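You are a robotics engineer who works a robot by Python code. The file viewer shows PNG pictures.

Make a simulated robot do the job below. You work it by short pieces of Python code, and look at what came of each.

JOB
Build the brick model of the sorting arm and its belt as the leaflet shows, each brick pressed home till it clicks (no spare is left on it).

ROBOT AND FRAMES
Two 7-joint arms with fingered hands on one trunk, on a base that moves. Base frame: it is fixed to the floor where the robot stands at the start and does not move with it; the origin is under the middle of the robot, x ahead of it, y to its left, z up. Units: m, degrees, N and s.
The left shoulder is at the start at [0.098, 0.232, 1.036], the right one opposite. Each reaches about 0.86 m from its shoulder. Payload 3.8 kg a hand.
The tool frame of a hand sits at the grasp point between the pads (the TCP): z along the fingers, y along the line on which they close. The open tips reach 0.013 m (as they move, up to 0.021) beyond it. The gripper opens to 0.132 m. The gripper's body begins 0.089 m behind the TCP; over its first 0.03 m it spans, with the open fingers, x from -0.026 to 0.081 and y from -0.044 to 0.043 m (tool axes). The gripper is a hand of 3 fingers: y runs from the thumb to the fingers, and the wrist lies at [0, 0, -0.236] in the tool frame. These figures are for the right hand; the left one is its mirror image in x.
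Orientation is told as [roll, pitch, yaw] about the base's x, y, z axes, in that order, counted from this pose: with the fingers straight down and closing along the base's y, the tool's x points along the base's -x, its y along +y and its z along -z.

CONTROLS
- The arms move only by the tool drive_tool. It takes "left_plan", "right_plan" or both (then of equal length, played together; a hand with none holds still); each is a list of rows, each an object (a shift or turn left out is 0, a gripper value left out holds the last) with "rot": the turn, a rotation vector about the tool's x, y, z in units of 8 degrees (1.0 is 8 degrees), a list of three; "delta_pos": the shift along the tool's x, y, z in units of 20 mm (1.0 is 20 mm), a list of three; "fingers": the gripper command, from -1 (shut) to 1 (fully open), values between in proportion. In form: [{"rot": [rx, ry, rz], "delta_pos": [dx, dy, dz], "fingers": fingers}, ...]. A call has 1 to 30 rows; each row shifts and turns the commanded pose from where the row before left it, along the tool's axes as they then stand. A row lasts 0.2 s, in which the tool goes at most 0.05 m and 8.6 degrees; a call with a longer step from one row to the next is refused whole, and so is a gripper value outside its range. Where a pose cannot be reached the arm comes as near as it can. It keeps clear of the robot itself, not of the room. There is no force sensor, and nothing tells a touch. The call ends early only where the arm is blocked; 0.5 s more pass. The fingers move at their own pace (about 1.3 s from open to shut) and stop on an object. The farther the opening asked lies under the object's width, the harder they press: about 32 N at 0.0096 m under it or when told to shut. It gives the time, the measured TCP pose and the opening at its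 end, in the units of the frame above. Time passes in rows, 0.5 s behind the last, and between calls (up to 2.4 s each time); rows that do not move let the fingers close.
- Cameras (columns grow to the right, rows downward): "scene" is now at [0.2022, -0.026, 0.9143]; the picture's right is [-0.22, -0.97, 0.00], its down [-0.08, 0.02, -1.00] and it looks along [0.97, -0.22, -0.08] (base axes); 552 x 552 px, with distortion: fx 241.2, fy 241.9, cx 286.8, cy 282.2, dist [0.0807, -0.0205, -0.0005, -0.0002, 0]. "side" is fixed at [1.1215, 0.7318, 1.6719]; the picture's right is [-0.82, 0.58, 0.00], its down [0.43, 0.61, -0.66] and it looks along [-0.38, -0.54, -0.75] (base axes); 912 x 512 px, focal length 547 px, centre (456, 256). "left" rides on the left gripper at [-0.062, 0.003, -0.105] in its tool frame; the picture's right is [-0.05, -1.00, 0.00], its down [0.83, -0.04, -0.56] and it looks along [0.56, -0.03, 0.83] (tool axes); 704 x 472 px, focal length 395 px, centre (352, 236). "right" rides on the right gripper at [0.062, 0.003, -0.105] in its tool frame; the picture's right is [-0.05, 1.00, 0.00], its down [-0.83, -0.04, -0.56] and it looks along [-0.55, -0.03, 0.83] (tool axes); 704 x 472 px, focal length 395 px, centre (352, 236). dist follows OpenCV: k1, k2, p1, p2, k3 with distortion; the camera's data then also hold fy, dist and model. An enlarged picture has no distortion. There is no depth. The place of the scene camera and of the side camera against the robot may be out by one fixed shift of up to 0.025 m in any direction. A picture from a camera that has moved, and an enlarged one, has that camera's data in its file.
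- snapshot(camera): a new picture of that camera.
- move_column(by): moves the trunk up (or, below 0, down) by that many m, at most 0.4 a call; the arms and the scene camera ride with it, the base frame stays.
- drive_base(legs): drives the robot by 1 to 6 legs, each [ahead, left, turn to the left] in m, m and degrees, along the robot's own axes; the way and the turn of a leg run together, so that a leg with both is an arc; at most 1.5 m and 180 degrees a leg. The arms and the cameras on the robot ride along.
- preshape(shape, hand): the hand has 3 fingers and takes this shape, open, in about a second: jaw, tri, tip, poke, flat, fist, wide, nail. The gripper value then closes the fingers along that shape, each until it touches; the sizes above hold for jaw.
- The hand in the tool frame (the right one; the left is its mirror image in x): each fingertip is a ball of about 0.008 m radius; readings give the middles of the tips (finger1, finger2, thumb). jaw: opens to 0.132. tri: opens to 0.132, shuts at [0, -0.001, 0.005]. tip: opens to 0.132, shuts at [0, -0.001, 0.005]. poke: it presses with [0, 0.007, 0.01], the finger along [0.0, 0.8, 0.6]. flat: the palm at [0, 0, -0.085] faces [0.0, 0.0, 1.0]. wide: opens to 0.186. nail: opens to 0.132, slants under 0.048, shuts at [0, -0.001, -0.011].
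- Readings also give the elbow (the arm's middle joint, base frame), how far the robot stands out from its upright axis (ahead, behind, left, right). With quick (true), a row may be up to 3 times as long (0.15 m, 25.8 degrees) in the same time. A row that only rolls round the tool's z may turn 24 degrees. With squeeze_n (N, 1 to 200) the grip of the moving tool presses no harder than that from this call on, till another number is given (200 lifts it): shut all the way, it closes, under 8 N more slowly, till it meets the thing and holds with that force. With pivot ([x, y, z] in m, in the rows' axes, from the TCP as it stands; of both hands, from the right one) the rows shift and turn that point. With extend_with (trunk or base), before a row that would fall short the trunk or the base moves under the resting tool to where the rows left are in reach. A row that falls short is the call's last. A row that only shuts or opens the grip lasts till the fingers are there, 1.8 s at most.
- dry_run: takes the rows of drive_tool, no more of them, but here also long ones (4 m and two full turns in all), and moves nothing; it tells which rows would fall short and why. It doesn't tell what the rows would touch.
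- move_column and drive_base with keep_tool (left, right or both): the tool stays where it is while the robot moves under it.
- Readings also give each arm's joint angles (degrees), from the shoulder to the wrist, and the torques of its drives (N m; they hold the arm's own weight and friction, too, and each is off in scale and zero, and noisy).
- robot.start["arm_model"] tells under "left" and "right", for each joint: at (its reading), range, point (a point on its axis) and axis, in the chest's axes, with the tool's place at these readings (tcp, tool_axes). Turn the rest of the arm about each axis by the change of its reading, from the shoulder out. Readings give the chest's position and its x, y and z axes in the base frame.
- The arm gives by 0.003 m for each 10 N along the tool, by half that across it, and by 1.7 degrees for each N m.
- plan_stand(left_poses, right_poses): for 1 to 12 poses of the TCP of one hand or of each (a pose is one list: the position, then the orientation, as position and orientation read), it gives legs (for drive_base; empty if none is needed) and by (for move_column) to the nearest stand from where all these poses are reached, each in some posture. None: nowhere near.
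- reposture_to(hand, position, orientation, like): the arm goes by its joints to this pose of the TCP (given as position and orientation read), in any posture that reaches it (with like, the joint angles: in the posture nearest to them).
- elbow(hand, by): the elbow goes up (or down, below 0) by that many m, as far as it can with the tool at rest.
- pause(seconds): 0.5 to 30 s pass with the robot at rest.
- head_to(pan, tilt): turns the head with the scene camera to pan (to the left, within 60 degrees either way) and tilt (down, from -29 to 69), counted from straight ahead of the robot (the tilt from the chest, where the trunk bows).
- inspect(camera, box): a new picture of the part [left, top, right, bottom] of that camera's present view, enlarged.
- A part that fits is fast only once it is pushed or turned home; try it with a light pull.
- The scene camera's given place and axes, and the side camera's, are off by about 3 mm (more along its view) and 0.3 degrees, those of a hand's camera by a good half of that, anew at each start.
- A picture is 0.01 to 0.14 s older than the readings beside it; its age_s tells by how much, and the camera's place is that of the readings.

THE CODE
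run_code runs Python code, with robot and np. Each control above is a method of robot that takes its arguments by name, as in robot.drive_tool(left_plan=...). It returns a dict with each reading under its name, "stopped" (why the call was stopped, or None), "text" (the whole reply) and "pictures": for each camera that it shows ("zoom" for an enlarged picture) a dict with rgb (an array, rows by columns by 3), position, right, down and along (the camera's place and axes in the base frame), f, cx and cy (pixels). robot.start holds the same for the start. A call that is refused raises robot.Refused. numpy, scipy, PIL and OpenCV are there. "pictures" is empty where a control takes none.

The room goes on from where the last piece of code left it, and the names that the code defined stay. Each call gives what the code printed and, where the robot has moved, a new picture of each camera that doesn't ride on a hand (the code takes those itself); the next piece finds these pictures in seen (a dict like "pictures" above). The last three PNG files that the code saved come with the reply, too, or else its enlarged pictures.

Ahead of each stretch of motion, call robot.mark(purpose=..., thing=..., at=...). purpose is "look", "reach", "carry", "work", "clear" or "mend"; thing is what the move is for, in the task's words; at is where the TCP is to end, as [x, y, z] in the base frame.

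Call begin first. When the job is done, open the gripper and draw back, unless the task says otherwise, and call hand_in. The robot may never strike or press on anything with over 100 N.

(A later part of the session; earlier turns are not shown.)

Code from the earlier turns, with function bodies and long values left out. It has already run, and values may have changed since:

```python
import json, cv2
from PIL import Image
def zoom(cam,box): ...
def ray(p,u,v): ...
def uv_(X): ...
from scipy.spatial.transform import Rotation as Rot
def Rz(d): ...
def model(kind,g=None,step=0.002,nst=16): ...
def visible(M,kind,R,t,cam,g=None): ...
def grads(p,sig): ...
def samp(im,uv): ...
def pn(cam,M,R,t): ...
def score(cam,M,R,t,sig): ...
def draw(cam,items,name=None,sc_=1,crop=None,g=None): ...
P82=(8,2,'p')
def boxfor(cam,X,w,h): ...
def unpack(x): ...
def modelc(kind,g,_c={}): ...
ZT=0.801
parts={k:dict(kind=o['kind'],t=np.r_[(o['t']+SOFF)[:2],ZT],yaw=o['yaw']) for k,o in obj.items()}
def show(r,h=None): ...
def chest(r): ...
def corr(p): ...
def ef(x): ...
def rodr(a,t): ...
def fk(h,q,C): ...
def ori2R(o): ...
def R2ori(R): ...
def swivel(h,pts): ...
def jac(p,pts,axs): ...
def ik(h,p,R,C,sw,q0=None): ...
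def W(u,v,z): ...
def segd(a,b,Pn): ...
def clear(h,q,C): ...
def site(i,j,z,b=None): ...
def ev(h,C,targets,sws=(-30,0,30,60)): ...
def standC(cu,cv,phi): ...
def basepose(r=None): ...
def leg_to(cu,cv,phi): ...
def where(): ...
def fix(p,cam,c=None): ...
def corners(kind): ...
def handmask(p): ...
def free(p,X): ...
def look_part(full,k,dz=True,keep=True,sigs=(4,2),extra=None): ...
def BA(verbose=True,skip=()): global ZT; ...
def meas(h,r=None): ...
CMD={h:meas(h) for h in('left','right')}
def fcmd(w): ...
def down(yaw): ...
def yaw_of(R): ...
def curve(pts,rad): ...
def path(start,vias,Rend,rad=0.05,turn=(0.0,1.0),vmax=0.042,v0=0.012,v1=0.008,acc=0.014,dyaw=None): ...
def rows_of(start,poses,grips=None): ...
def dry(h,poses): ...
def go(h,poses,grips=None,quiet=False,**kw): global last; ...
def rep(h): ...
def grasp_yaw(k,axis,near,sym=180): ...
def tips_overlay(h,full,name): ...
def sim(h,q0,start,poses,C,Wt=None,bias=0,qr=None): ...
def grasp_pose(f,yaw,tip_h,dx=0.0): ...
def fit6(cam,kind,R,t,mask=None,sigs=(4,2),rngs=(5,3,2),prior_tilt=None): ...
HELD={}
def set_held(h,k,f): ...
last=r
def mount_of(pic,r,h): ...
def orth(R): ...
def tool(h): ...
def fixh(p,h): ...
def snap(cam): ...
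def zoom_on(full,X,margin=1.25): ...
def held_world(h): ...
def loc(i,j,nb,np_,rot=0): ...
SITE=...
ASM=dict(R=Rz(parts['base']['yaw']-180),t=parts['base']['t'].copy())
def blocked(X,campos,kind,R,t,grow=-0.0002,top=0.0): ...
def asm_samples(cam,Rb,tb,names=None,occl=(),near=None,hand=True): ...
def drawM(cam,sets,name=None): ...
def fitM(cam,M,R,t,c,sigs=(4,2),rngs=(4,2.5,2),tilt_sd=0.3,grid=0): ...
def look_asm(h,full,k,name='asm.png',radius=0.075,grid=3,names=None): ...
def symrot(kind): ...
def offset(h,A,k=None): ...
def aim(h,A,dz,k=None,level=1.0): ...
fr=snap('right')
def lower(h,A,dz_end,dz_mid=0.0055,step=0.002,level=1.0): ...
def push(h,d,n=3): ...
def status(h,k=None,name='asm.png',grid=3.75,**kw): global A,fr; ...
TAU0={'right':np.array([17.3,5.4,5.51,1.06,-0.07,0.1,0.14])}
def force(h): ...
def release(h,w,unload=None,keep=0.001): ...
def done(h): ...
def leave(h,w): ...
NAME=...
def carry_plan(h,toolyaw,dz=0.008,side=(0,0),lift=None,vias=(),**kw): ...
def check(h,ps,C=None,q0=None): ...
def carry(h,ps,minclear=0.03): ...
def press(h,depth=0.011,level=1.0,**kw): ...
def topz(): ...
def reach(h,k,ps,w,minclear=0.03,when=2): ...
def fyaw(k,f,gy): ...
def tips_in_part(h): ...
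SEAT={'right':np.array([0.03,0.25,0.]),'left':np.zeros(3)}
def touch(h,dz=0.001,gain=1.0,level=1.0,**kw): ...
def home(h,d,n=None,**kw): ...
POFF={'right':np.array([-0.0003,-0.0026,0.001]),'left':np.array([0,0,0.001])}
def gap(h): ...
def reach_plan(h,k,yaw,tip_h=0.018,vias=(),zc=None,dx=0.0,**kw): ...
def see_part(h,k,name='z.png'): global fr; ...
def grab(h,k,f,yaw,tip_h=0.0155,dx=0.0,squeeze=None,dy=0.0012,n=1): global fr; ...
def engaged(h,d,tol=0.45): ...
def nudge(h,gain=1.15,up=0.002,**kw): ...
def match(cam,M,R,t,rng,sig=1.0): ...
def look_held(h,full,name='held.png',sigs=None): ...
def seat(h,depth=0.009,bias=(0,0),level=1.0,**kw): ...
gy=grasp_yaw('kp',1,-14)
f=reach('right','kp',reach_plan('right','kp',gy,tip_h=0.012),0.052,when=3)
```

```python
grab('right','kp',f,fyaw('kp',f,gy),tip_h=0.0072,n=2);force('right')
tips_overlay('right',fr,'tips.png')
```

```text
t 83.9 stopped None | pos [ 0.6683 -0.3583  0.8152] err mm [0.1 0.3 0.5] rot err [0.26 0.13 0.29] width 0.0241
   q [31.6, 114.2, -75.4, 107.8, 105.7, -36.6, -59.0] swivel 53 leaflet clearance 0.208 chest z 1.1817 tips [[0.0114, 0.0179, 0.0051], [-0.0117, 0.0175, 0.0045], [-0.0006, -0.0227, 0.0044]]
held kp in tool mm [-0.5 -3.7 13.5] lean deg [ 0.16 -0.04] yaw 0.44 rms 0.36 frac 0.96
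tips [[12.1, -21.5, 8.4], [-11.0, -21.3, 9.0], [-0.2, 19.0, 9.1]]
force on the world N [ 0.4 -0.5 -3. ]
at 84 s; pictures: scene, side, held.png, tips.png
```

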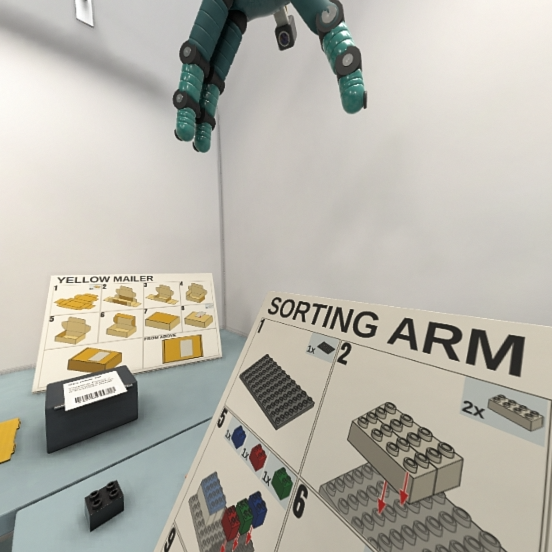

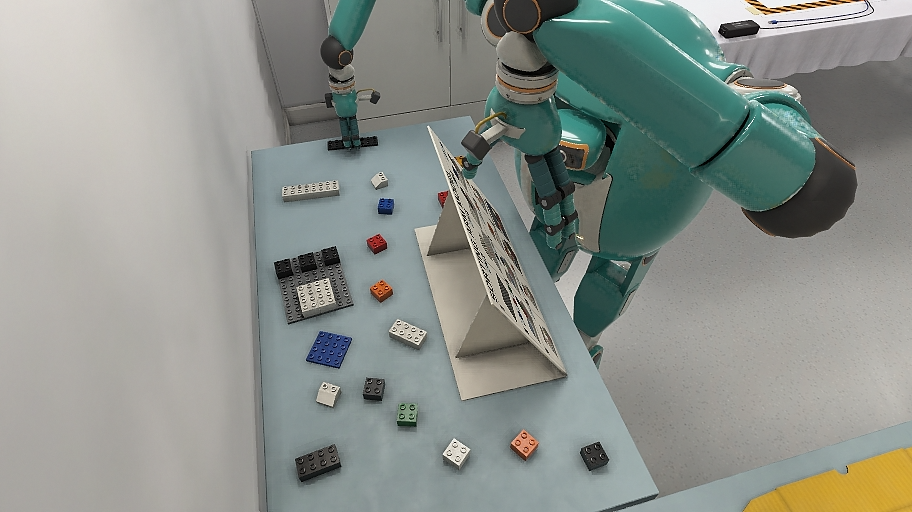

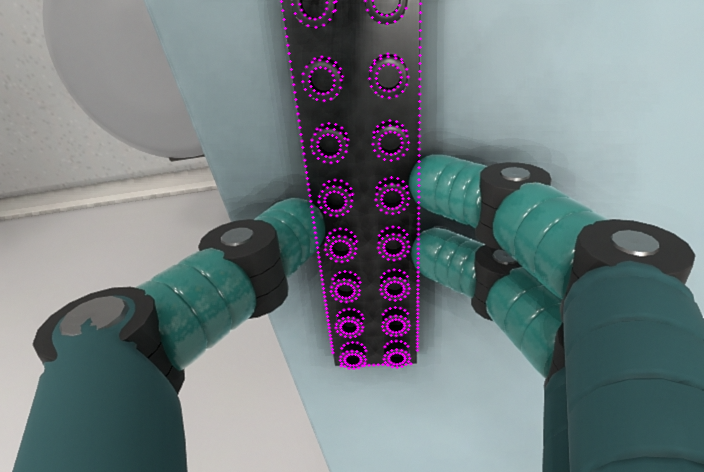

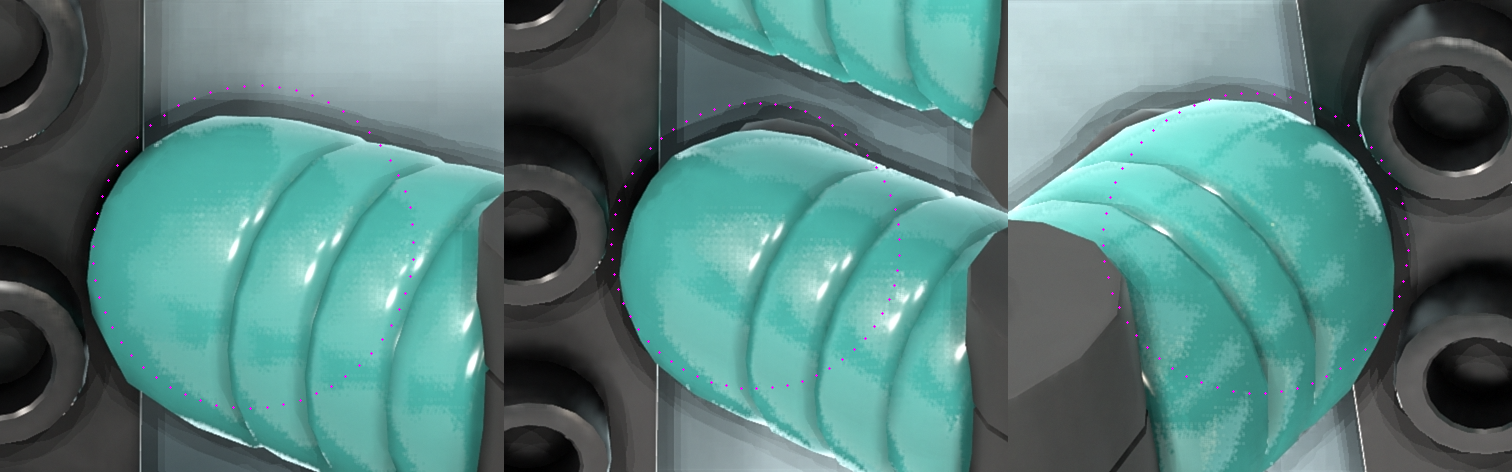

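```python
p,R=CMD['right'];ps=[(p+[0,0,z],R) for z in(0.003,0.008,0.015)]
robot.mark(purpose='carry',thing=NAME['kp'],at=list(map(float,ASM['t']+ASM['R']@SITE['kp'][1]+[0,0,0.02])))
go('right',ps);fr=snap('right');look_held('right',fr);print(tips_in_part('right').tolist())
```

```text
t 85.0 stopped None | pos [ 0.6684 -0.359   0.8293] err mm [ 0.2 -0.4 -0.4] rot err [0.26 0.13 0.29] width 0.014
   q [32.0, 116.2, -74.9, 109.0, 107.2, -37.6, -59.9] swivel 53 leaflet clearance 0.207 chest z 1.1817 tips [[0.0118, 0.0132, 0.0043], [-0.0113, 0.0123, 0.0047], [-0.0002, -0.0151, 0.0026]]
held kp in tool mm [-1.4 -3.2 21. ] lean deg [ 9.36 -1.87] yaw -0.77 rms 0.44 frac 0.57
Traceback (most recent call last):
  File "code57", line 4, in <module>
    go('right',ps);fr=snap('right');look_held('right',fr);print(tips_in_part('right').tolist())
                                    ~~~~~~~~~^^^^^^^^^^^^
  File "code53", line 29, in look_held
    assert f['frac']>0.8,'held fit doubtful'
           ^^^^^^^^^^^^^
AssertionError: held fit doubtful
at 85 s; pictures: scene, side, held.png
```

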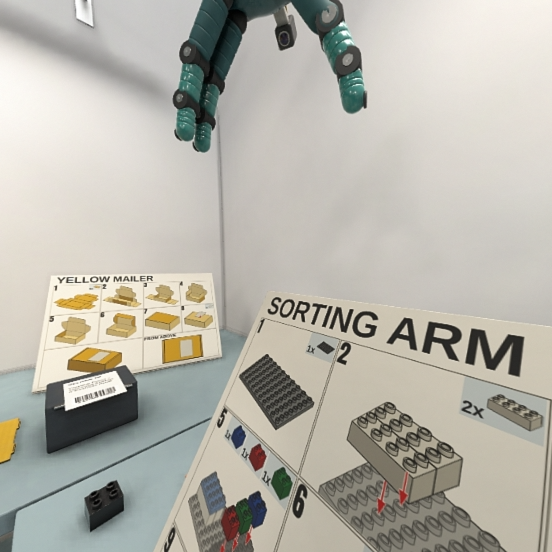

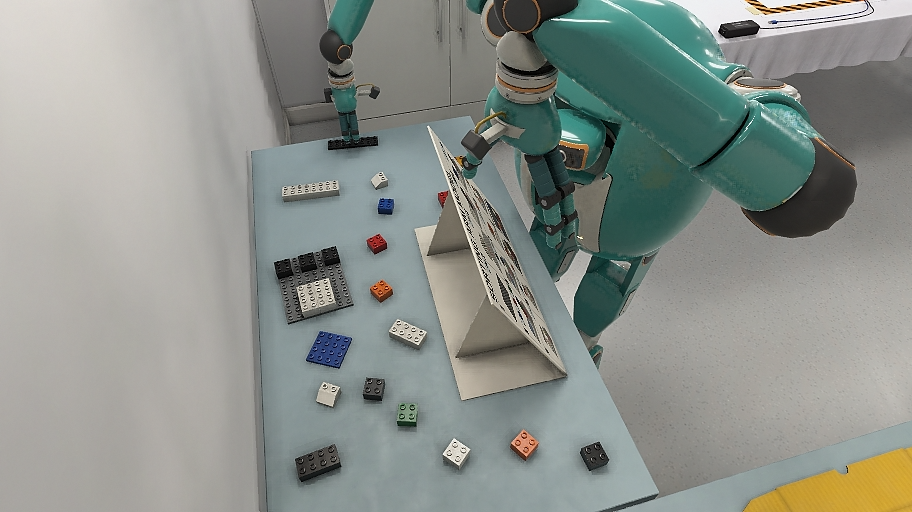

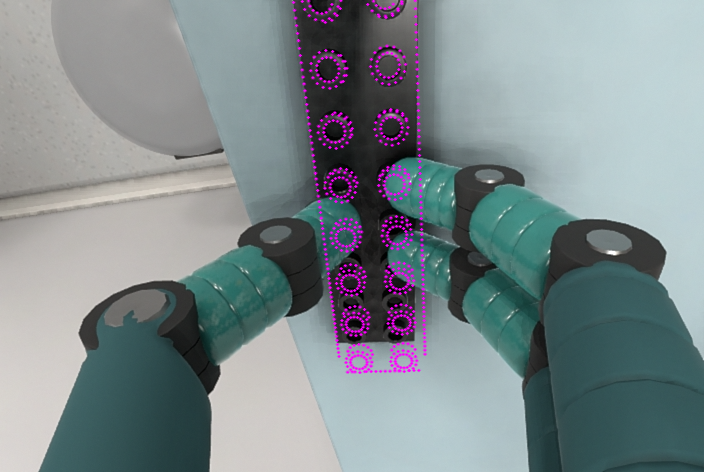

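```python
HELD.pop('right')
p,R=CMD['right'];R2=down(gy)@Rot.from_euler('x',-1.2,degrees=True).as_matrix()
robot.mark(purpose='mend',thing=NAME['kp'],at=list(map(float,p-[0,0,0.011])))
go('right',[(p,R),(p-[0,0,0.006],R2),(p-[0,0,0.0105],R2)],[fcmd(0.048),None,None])
f=see_part('right','kp');TAU0['right']=np.array(last['right_joint torques'])
```

```text
t 86.8 stopped None | pos [ 0.6676 -0.3589  0.8195] err mm [-0.6 -0.3  0.3] rot err [-0.09 -0.18 -0.04] width 0.0474
   q [31.5, 115.1, -75.9, 107.9, 108.6, -35.5, -61.9] swivel 54 leaflet clearance 0.208 chest z 1.1817 tips [[0.0126, 0.0319, 0.0047], [-0.0121, 0.0319, 0.005], [0.0, -0.033, 0.0036]]
seen kp [-2.5 -2.4  0.4] yaw -1.01 rms 0.35 frac 0.95 in tool [-0.5 -4.  17.3]
at 87 s; pictures: scene, side, z.png
```

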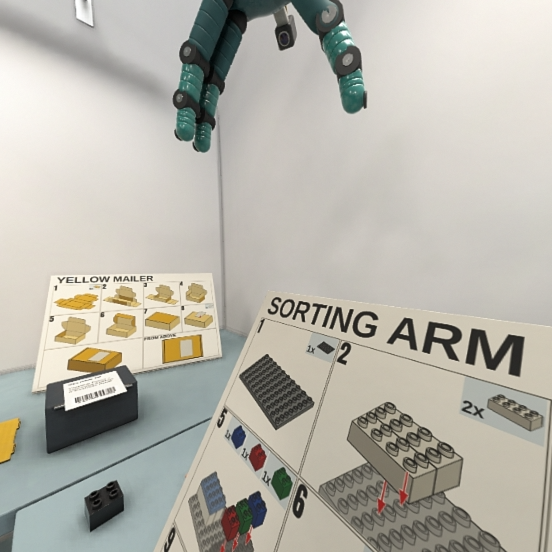

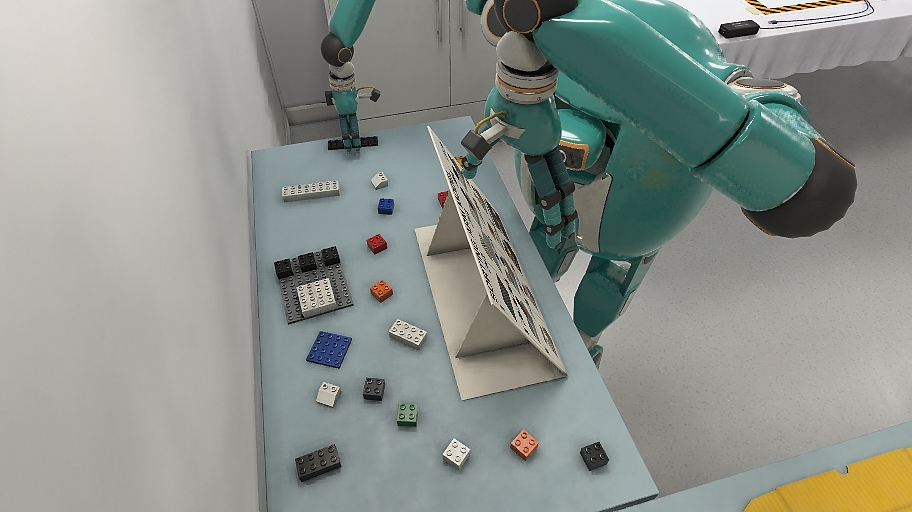

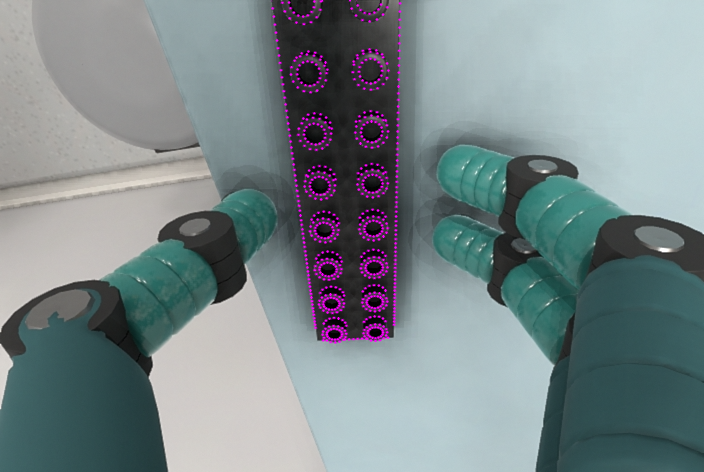

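```python
def grab_plate(h,k,f,yaw,w,tip_h=0.0068,squeeze=6,roll=-1.2):
    global fr
    assert f['ok']
    p,R=tool(h);Rg=down(yaw)@Rot.from_euler('x',roll,degrees=True).as_matrix();pg=f['t']+[0,0,tip_h+0.0044]+down(yaw)@[0,0.0008,0]
    pc=CMD[h][0]+pg-p;Rc=orth(Rg@R.T@CMD[h][1]);mid=np.r_[pc[:2],(CMD[h][0][2]+pc[2])/2+0.0005]
    go(h,[(mid,Rc),(pc,Rc),(pc,Rc),(pc,Rc)],[fcmd(w),None,None,-1],squeeze_n=squeeze)
    HELD[h]=dict(k=k,kind=f['kind'],R=Rg.T@Rz(f['yaw']),t=np.array([0,-0.001,tip_h+0.0055]))
    fr=snap(h);look_held(h,fr);print('tips',tips_in_part(h).tolist());force(h)
grab_plate('right','kp',f,fyaw('kp',f,gy),0.040)
```

```text
t 88.7 stopped None | pos [ 0.6687 -0.3628  0.8144] err mm [ 1.2 -1.4  1.4] rot err [-0.02 -0.13 -0.04] width 0.0258
   q [31.3, 114.3, -76.1, 106.6, 109.2, -35.6, -61.9] swivel 54 leaflet clearance 0.208 chest z 1.1817 tips [[0.012, 0.0197, 0.0057], [-0.0118, 0.0201, 0.005], [-0.0002, -0.0217, 0.0035]]
held kp in tool mm [ 0.4 -2.3 12.7] lean deg [0.27 0.9 ] yaw 0.65 rms 0.35 frac 0.96
tips [[11.8, -21.7, 7.4], [-12.0, -22.4, 8.0], [-0.9, 19.5, 8.9]]
force on the world N [ 1.1  1.3 -5.4]
at 89 s; pictures: scene, side, held.png
```

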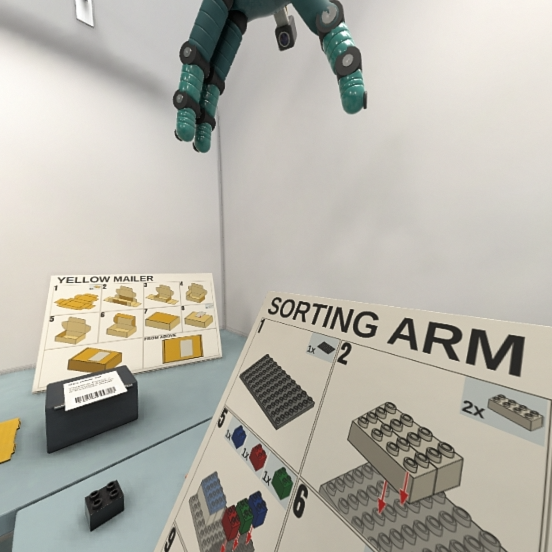

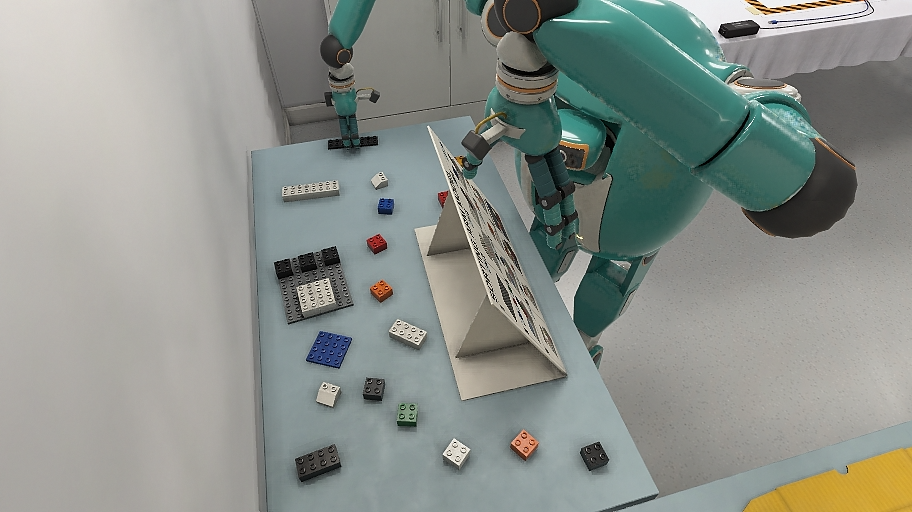

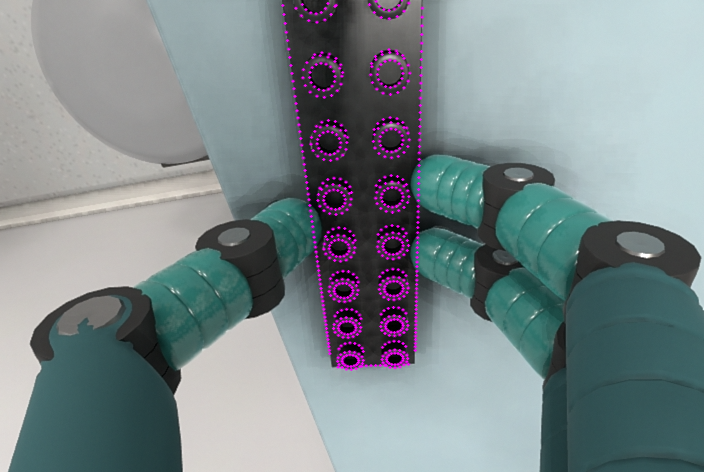

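```python
p,R=CMD['right'];ps=[(p+[0,0,z],R) for z in(0.002,0.005,0.010)]
robot.mark(purpose='carry',thing=NAME['kp'],at=list(map(float,ASM['t']+ASM['R']@SITE['kp'][1]+[0,0,0.02])))
go('right',ps);fr=snap('right');look_held('right',fr);print(tips_in_part('right').tolist(),held_world('right')[1])
```

```text
t 89.8 stopped None | pos [ 0.6688 -0.3614  0.8221] err mm [ 1.3  0.  -0.9] rot err [ 0.21 -0.13  0.16] width 0.0199
   q [31.7, 115.4, -75.8, 107.1, 110.7, -36.3, -63.1] swivel 54 leaflet clearance 0.208 chest z 1.1817 tips [[0.012, 0.0148, 0.0038], [-0.0113, 0.014, 0.0041], [-0.0004, -0.0147, 0.0021]]
held kp in tool mm [ 0.9 -2.1 18.5] lean deg [5.15 0.48] yaw -0.29 rms 0.49 frac 0.61
Traceback (most recent call last):
  File "code60", line 4, in <module>
    go('right',ps);fr=snap('right');look_held('right',fr);print(tips_in_part('right').tolist(),held_world('right')[1])
                                    ~~~~~~~~~^^^^^^^^^^^^
  File "code53", line 29, in look_held
    assert f['frac']>0.8,'held fit doubtful'
           ^^^^^^^^^^^^^
AssertionError: held fit doubtful
at 90 s; pictures: scene, side, held.png
```

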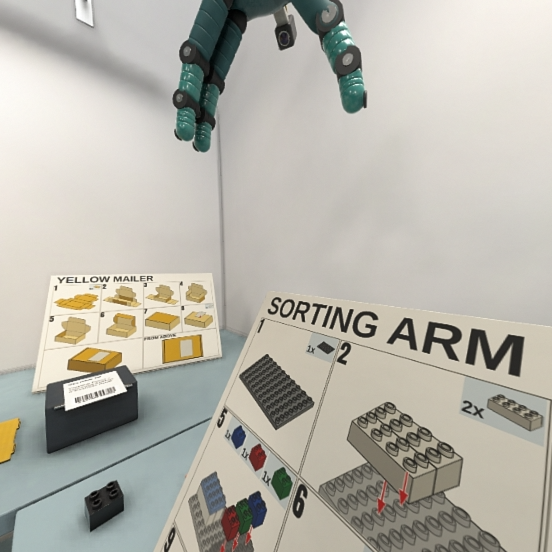

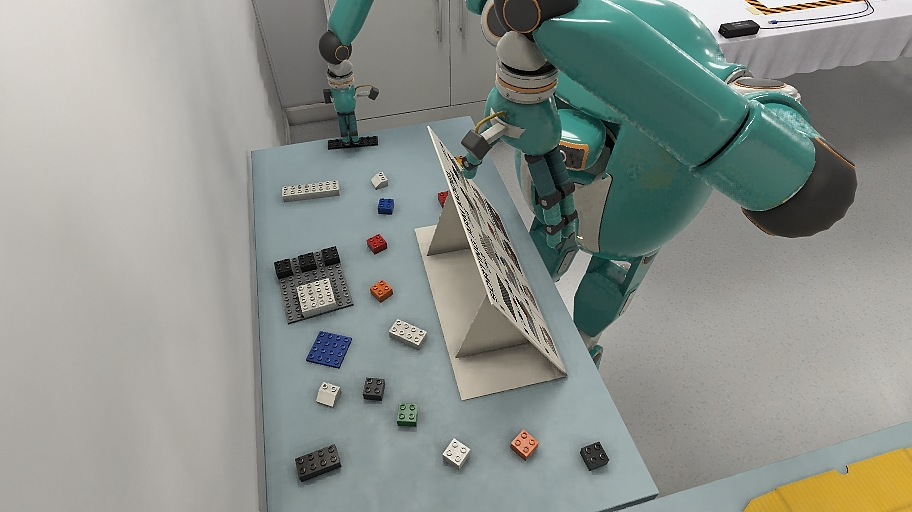

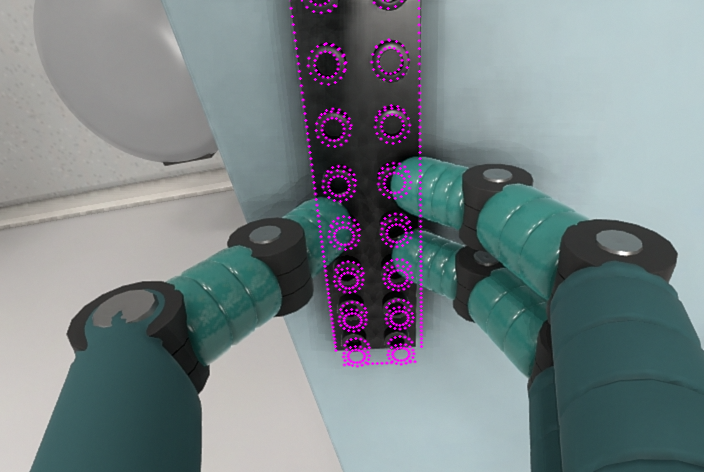

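```python
HELD.pop('right')
p,R=CMD['right'];parts['kp']=dict(kind=P82,t=f['t']-POFF['right']+down(gy)@[0.0004,-0.0015,0],yaw=f['yaw']);gy=grasp_yaw('kp',1,-14)
robot.mark(purpose='mend',thing=NAME['kp'],at=list(map(float,p-[0,0,0.011])))
p=p+down(gy)@[0,-0.001,0]
go('right',[(CMD['right'][0],R),(p-[0,0,0.005],R),(p-[0,0,0.009],R),(p-[0,0,0.011],R)],[fcmd(0.042),None,None,None],squeeze_n=200)
f=see_part('right','kp');force('right')
p_,R_=tool('right');print([(Rz(f['yaw']).T@(p_+R_@np.array(t)-f['t'])*1000).round(1).tolist() for t in last['right_fingertips']])
sdp=snap('side');z=zoom_on(sdp,meas('right')[0]+np.array([[.03,.03,0],[-.03,-.03,0]]))
Image.fromarray(z['rgb'][130:400,300:620]).resize((960,810),Image.LANCZOS).save('s.png')
```

```text
t 92.0 stopped None | pos [ 0.6679 -0.3636  0.8151] err mm [ 0.9 -1.3  3.1] rot err [-0.15  0.05 -0.04] width 0.0434
   q [31.1, 114.2, -76.1, 106.3, 109.5, -35.6, -62.3] swivel 54 leaflet clearance 0.206 chest z 1.18 tips [[0.0125, 0.0287, 0.0061], [-0.0116, 0.0292, 0.0052], [0.0001, -0.03, 0.0043]]
seen kp [ 0.8 -0.2  1.2] yaw -0.61 rms 0.36 frac 0.97 in tool [ 0.8 -0.6 12.1]
force on the world N [ 0.6  1.2 -3.4]
[[12.0, -29.1, 6.6], [-12.1, -29.8, 7.4], [-1.0, 29.6, 7.2]]
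at 92 s; pictures: scene, side, z.png, s.png
```

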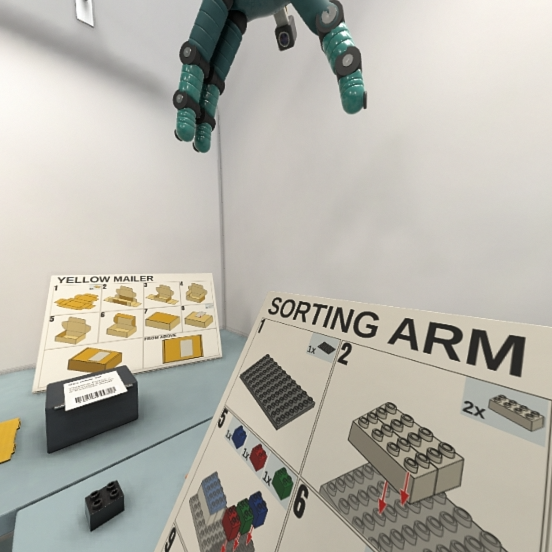

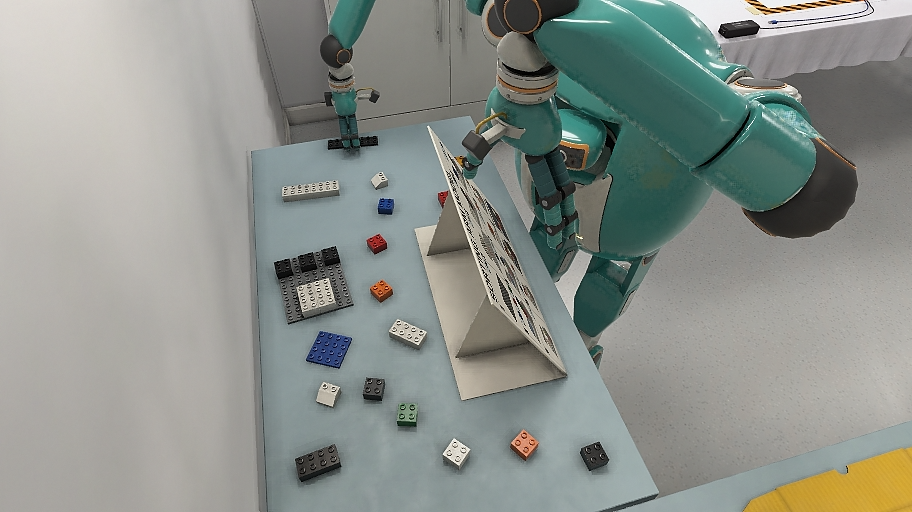

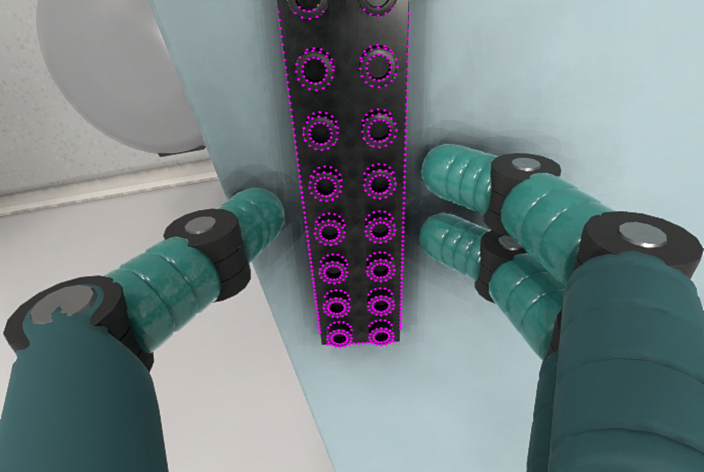

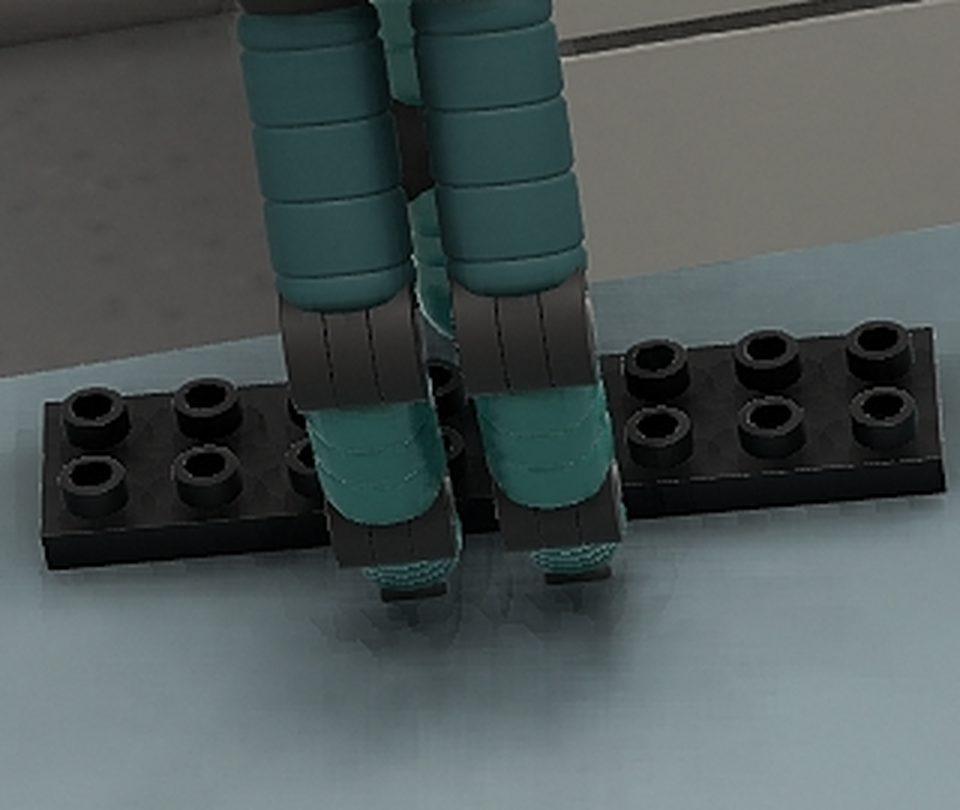

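```python
go('right',[CMD['right']]*2,[fcmd(0.0285),None])
p_,R_=tool('right');HELD['right']=dict(k='kp',kind=P82,R=R_.T@Rz(f['yaw']),t=np.array([0.0008,-0.001,0.0121]))
fr=snap('right');look_held('right',fr);print('tips',tips_in_part('right').tolist());force('right')
```

```text
t 93.7 stopped None | pos [ 0.6672 -0.3625  0.8154] err mm [ 0.2 -0.2  3.4] rot err [-0.11 -0.31 -0.04] width 0.0277
   q [31.2, 114.3, -76.0, 106.3, 109.7, -35.6, -62.4] swivel 54 leaflet clearance 0.206 chest z 1.18 tips [[0.0125, 0.0194, 0.0055], [-0.0118, 0.02, 0.0049], [-0.0002, -0.0173, 0.001]]
held kp in tool mm [ 1.3 -3.8 13.4] lean deg [0.12 0.91] yaw 0.01 rms 0.39 frac 0.96
tips [[11.2, -23.1, 8.2], [-13.1, -23.7, 8.8], [-1.6, 13.7, 12.1]]
force on the world N [ 0.5  0.9 -7.6]
at 94 s; pictures: scene, side, held.png
```

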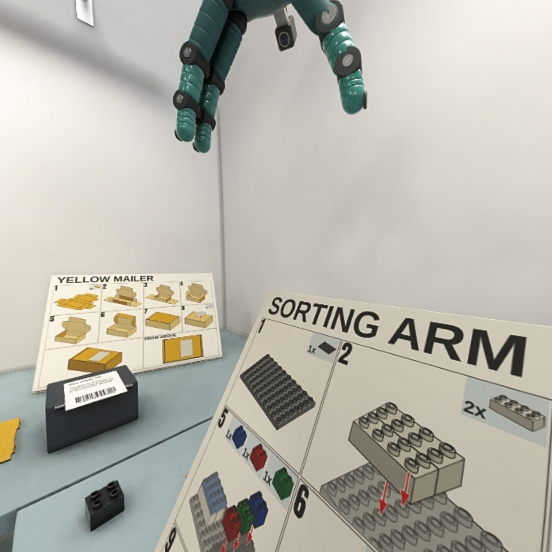

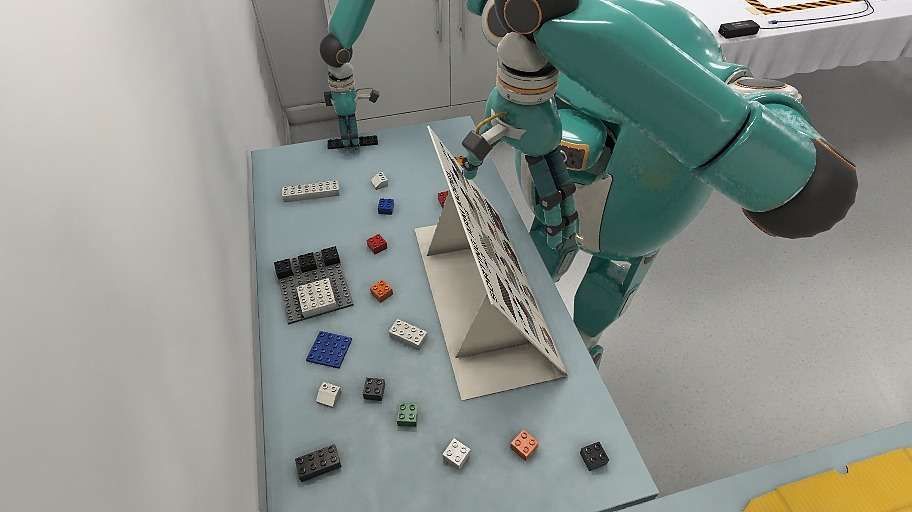

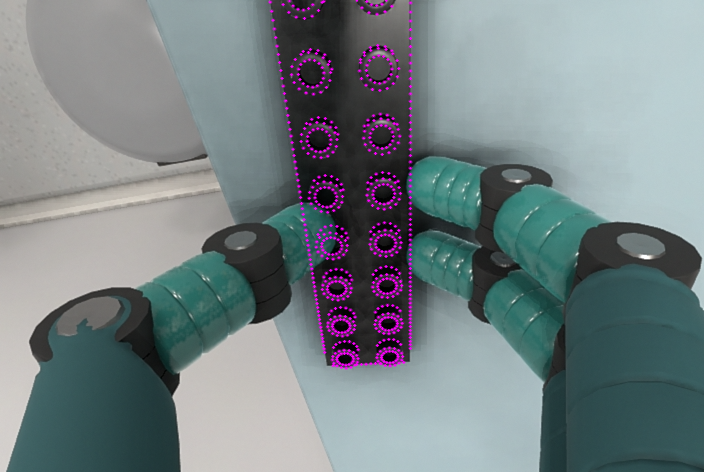

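```python
a=zoom('scene',[300,40,392,132]);b=zoom('scene',[150,80,242,172])
Image.fromarray(np.hstack([b['rgb'],a['rgb']])).save('lt.png')
p_,R_=tool('right')
z=zoom_on(fr,p_+np.array([[0.02,0.05,0.012],[-0.02,-0.05,0.012],[0.02,-0.05,-0.02],[-0.02,0.05,-0.02]])@R_.T,1.0)
Image.fromarray(z['rgb']).resize((1408,944),Image.LANCZOS).save('rt.png')
def in_tool(cam,u,v,x,h='right'):
    p,R=tool(h);o=R.T@(cam['position']-p);d=R.T@ray(cam,u,v);return ((o+d*(x-o[0])/d[0])*1000).round(1)
print('finger1 joints',in_tool(fr,516,175,0.0215),in_tool(fr,638,246,0.0235),'thumb joints',in_tool(fr,239,240,0.0095),in_tool(fr,88,314,0.0115))
```

```text
finger1 joints [ 21.5  38.  -24.1] [ 23.5  45.8 -55. ] thumb joints [  9.5 -26.  -27.5] [ 11.5 -47.3 -52.8]
at 94 s; pictures: lt.png, rt.png
```

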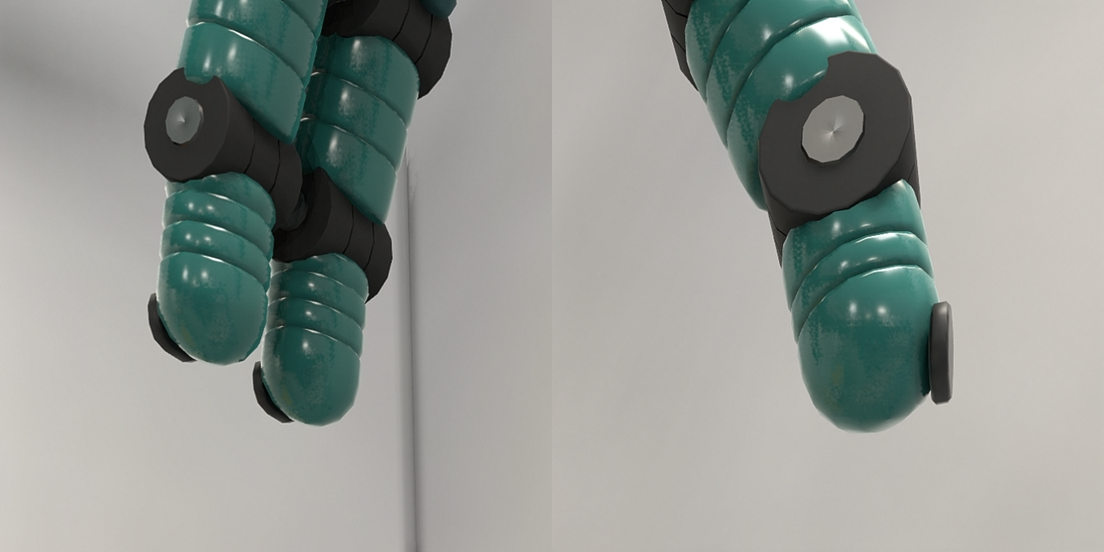

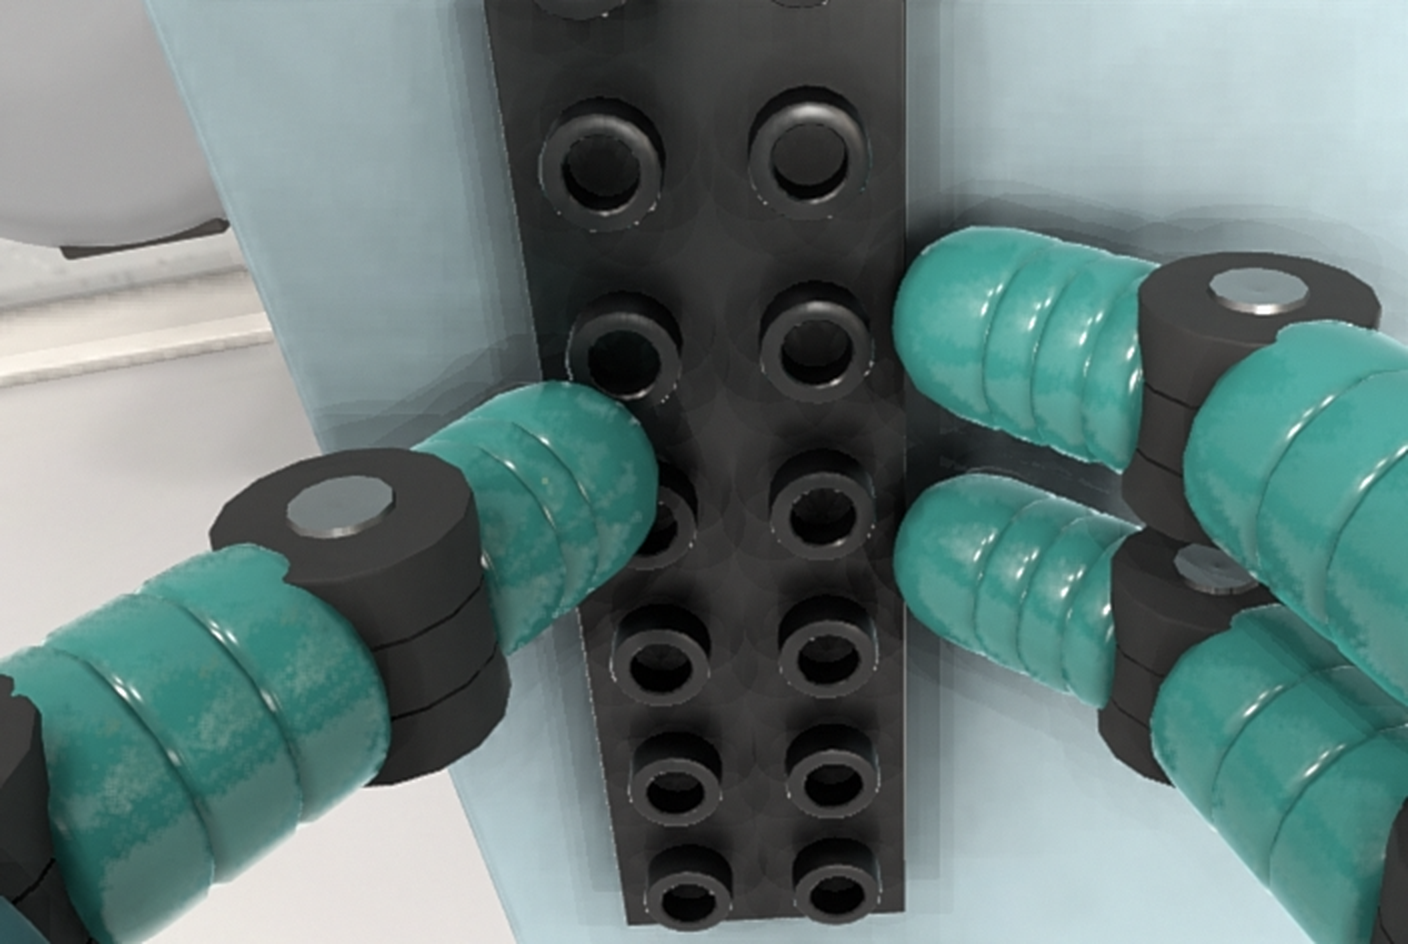

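```python
Rw,tw=held_world('right');parts['kp']=dict(kind=P82,t=np.r_[tw[:2],ZT]-POFF['right']*[1,1,0],yaw=np.degrees(np.arctan2(Rw[1,0],Rw[0,0])));HELD.pop('right')
gy=grasp_yaw('kp',1,-14);p,R=CMD['right'];p2=np.r_[tw[:2]+(down(gy)@[0,0.001,0])[:2],ZT+0.030]
robot.mark(purpose='mend',thing=NAME['kp'],at=list(map(float,p2)))
go('right',[(p+[0,0,0.003],R),(p+[0,0,0.008],R),(p2,down(gy))],[fcmd(0.05),None,None])
last=robot.preshape(shape='nail',hand='right');rep('right')
go('right',[(p2-[0,0,0.004],down(gy)),(p2-[0,0,0.008],down(gy))],[fcmd(0.042),None])
f=see_part('right','kp');TAU0['right']=np.array(last['right_joint torques'])
Image.fromarray(fr['rgb']).save('r.png')
```

```text
t 94.8 stopped None | pos [ 0.667  -0.3648  0.83  ] err mm [ 1.1 -0.9 -0.8] rot err [0.   0.   0.03] width 0.0509
   q [31.5, 116.5, -74.9, 108.2, 108.4, -37.4, -60.6] swivel 53 leaflet clearance 0.207 chest z 1.1805 tips [[0.0118, 0.0321, 0.0057], [-0.0123, 0.0332, 0.005], [-0.0004, -0.0354, 0.0038]]
t 95.7 stopped None | pos [ 0.6669 -0.3648  0.8299] err mm [ 1.  -0.9 -0.9] rot err [0.   0.   0.03] width 0.131
   q [31.5, 116.5, -74.9, 108.1, 108.4, -37.4, -60.7] swivel 53 leaflet clearance 0.207 chest z 1.1806 tips [[0.0116, 0.0737, 0.0051], [-0.0119, 0.0732, 0.006], [-0.0006, -0.0736, 0.0052]]
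t 96.6 stopped None | pos [ 0.6667 -0.3639  0.8215] err mm [ 0.8 -0.  -1.3] rot err [0.   0.   0.03] width 0.0984
   q [31.1, 115.4, -75.0, 107.7, 107.5, -36.8, -59.9] swivel 53 leaflet clearance 0.207 chest z 1.1806 tips [[0.0115, 0.0529, 0.0063], [-0.0122, 0.0519, 0.0066], [0.0004, -0.0569, 0.0041]]
seen kp [ 0.1 -0.4  0.6] yaw 0.06 rms 0.35 frac 0.98 in tool [ 0.  -1.4 20.7]
at 97 s; pictures: scene, side, z.png, r.png
```

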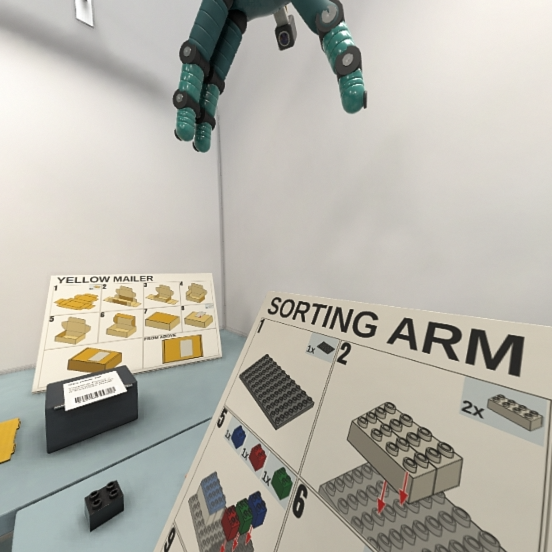

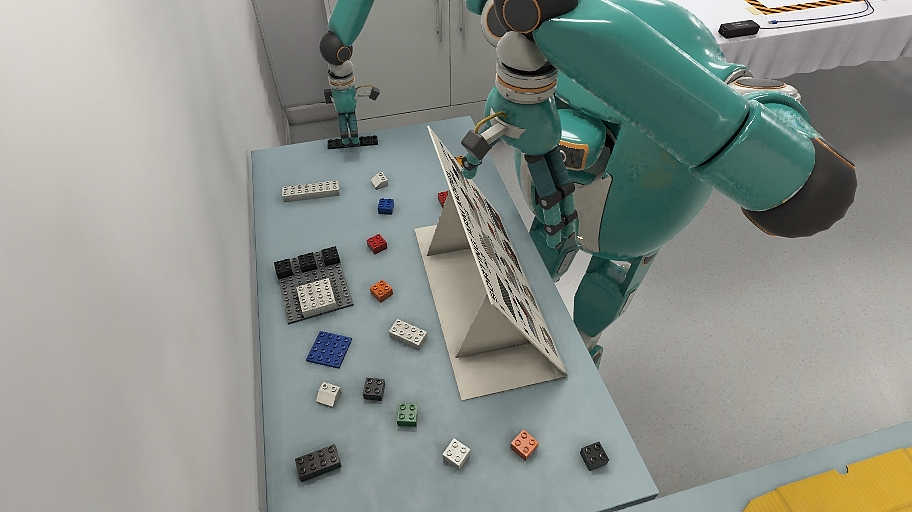

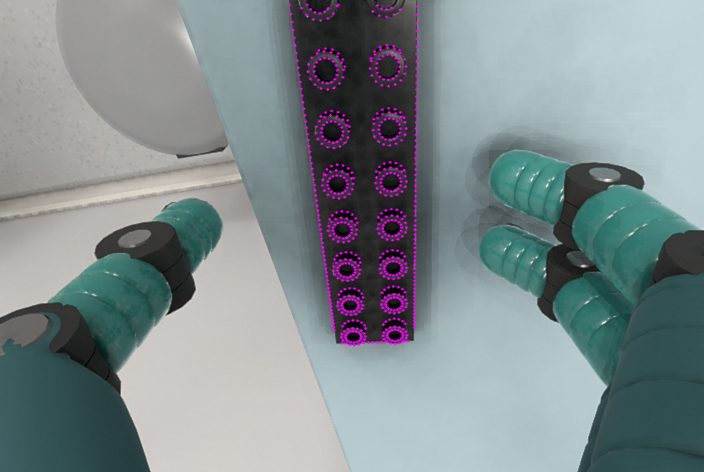

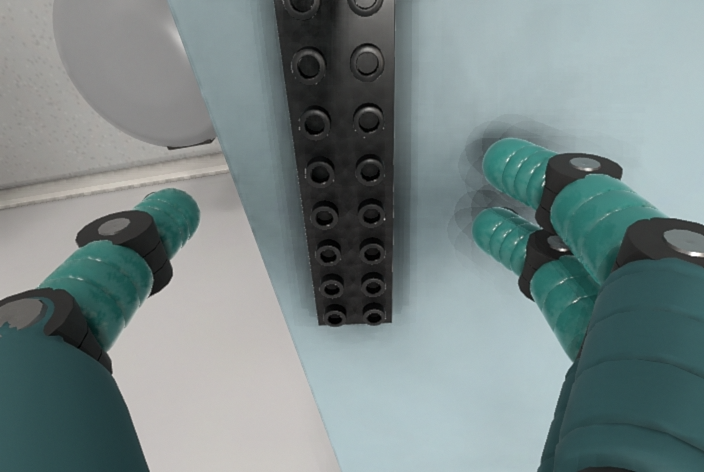

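```python
q=robot.snapshot(camera='right');print(q['text'],list(q.keys()))
Image.fromarray(q['pictures']['right']['rgb']).save('r.png')
sdp=snap('side');z=zoom_on(sdp,meas('right')[0]+np.array([[.03,.03,0],[-.03,-.03,0]]))
Image.fromarray(z['rgb'][130:400,300:620]).resize((960,810),Image.LANCZOS).save('s.png')
```

```text
taken ['stopped', 'text', 'taken', 'pictures']
at 98 s; pictures: r.png, s.png
```

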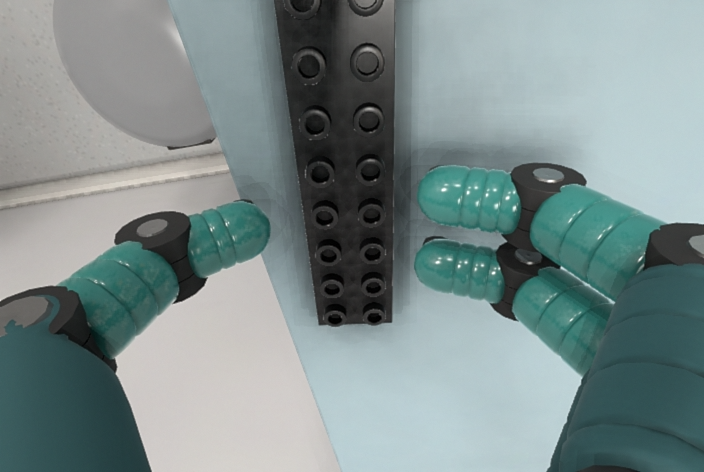

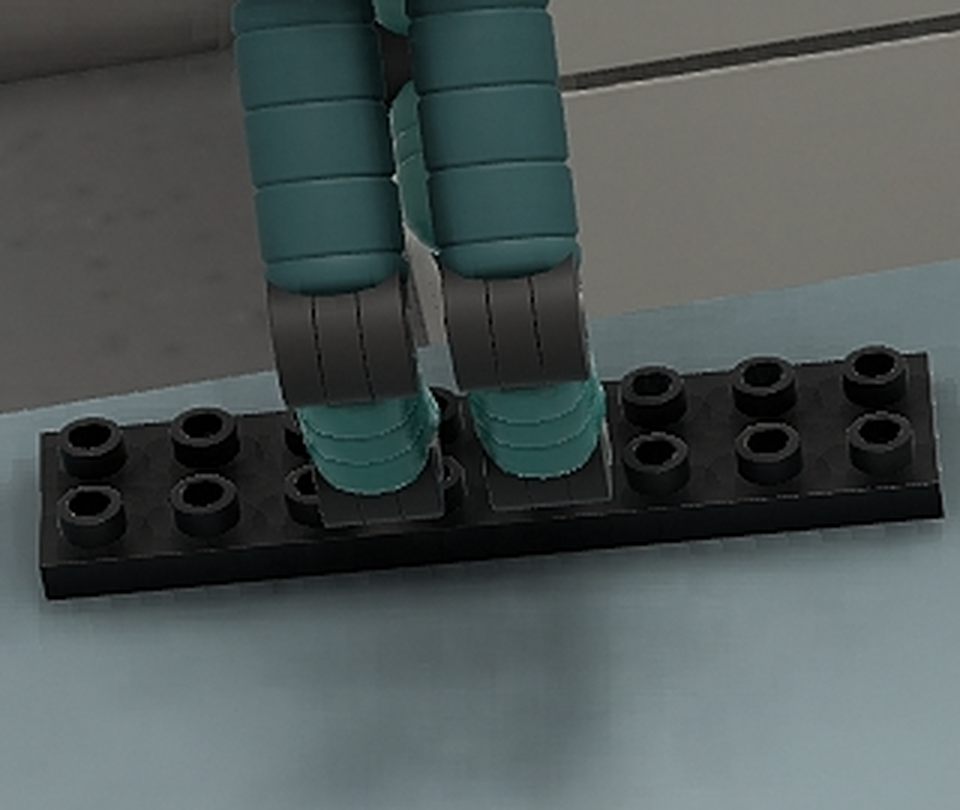

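```python
fr=snap('right')
print('tips',in_tool(fr,447,196,0.012),in_tool(fr,440,264,-0.012),in_tool(fr,244,230,0.0),'joints',in_tool(fr,547,175,0.0215),in_tool(fr,152,228,0.0095))
za=fixh(zoom('right',[400,140,520,220]),'right');zb_=fixh(zoom('right',[180,180,300,260]),'right');zc=fixh(zoom('right',[395,215,515,295]),'right')
Image.fromarray(np.vstack([np.hstack([zb_['rgb'],za['rgb']]),np.hstack([zc['rgb']*0,zc['rgb']])])).save('n.png')
```

```text
tips [ 12.   25.4 -15. ] [-12.   25.8 -12.4] [  0.  -31.2  -8. ] joints [ 21.5  44.6 -24.8] [  9.5 -50.  -20.3]
at 98 s; pictures: n.png
```

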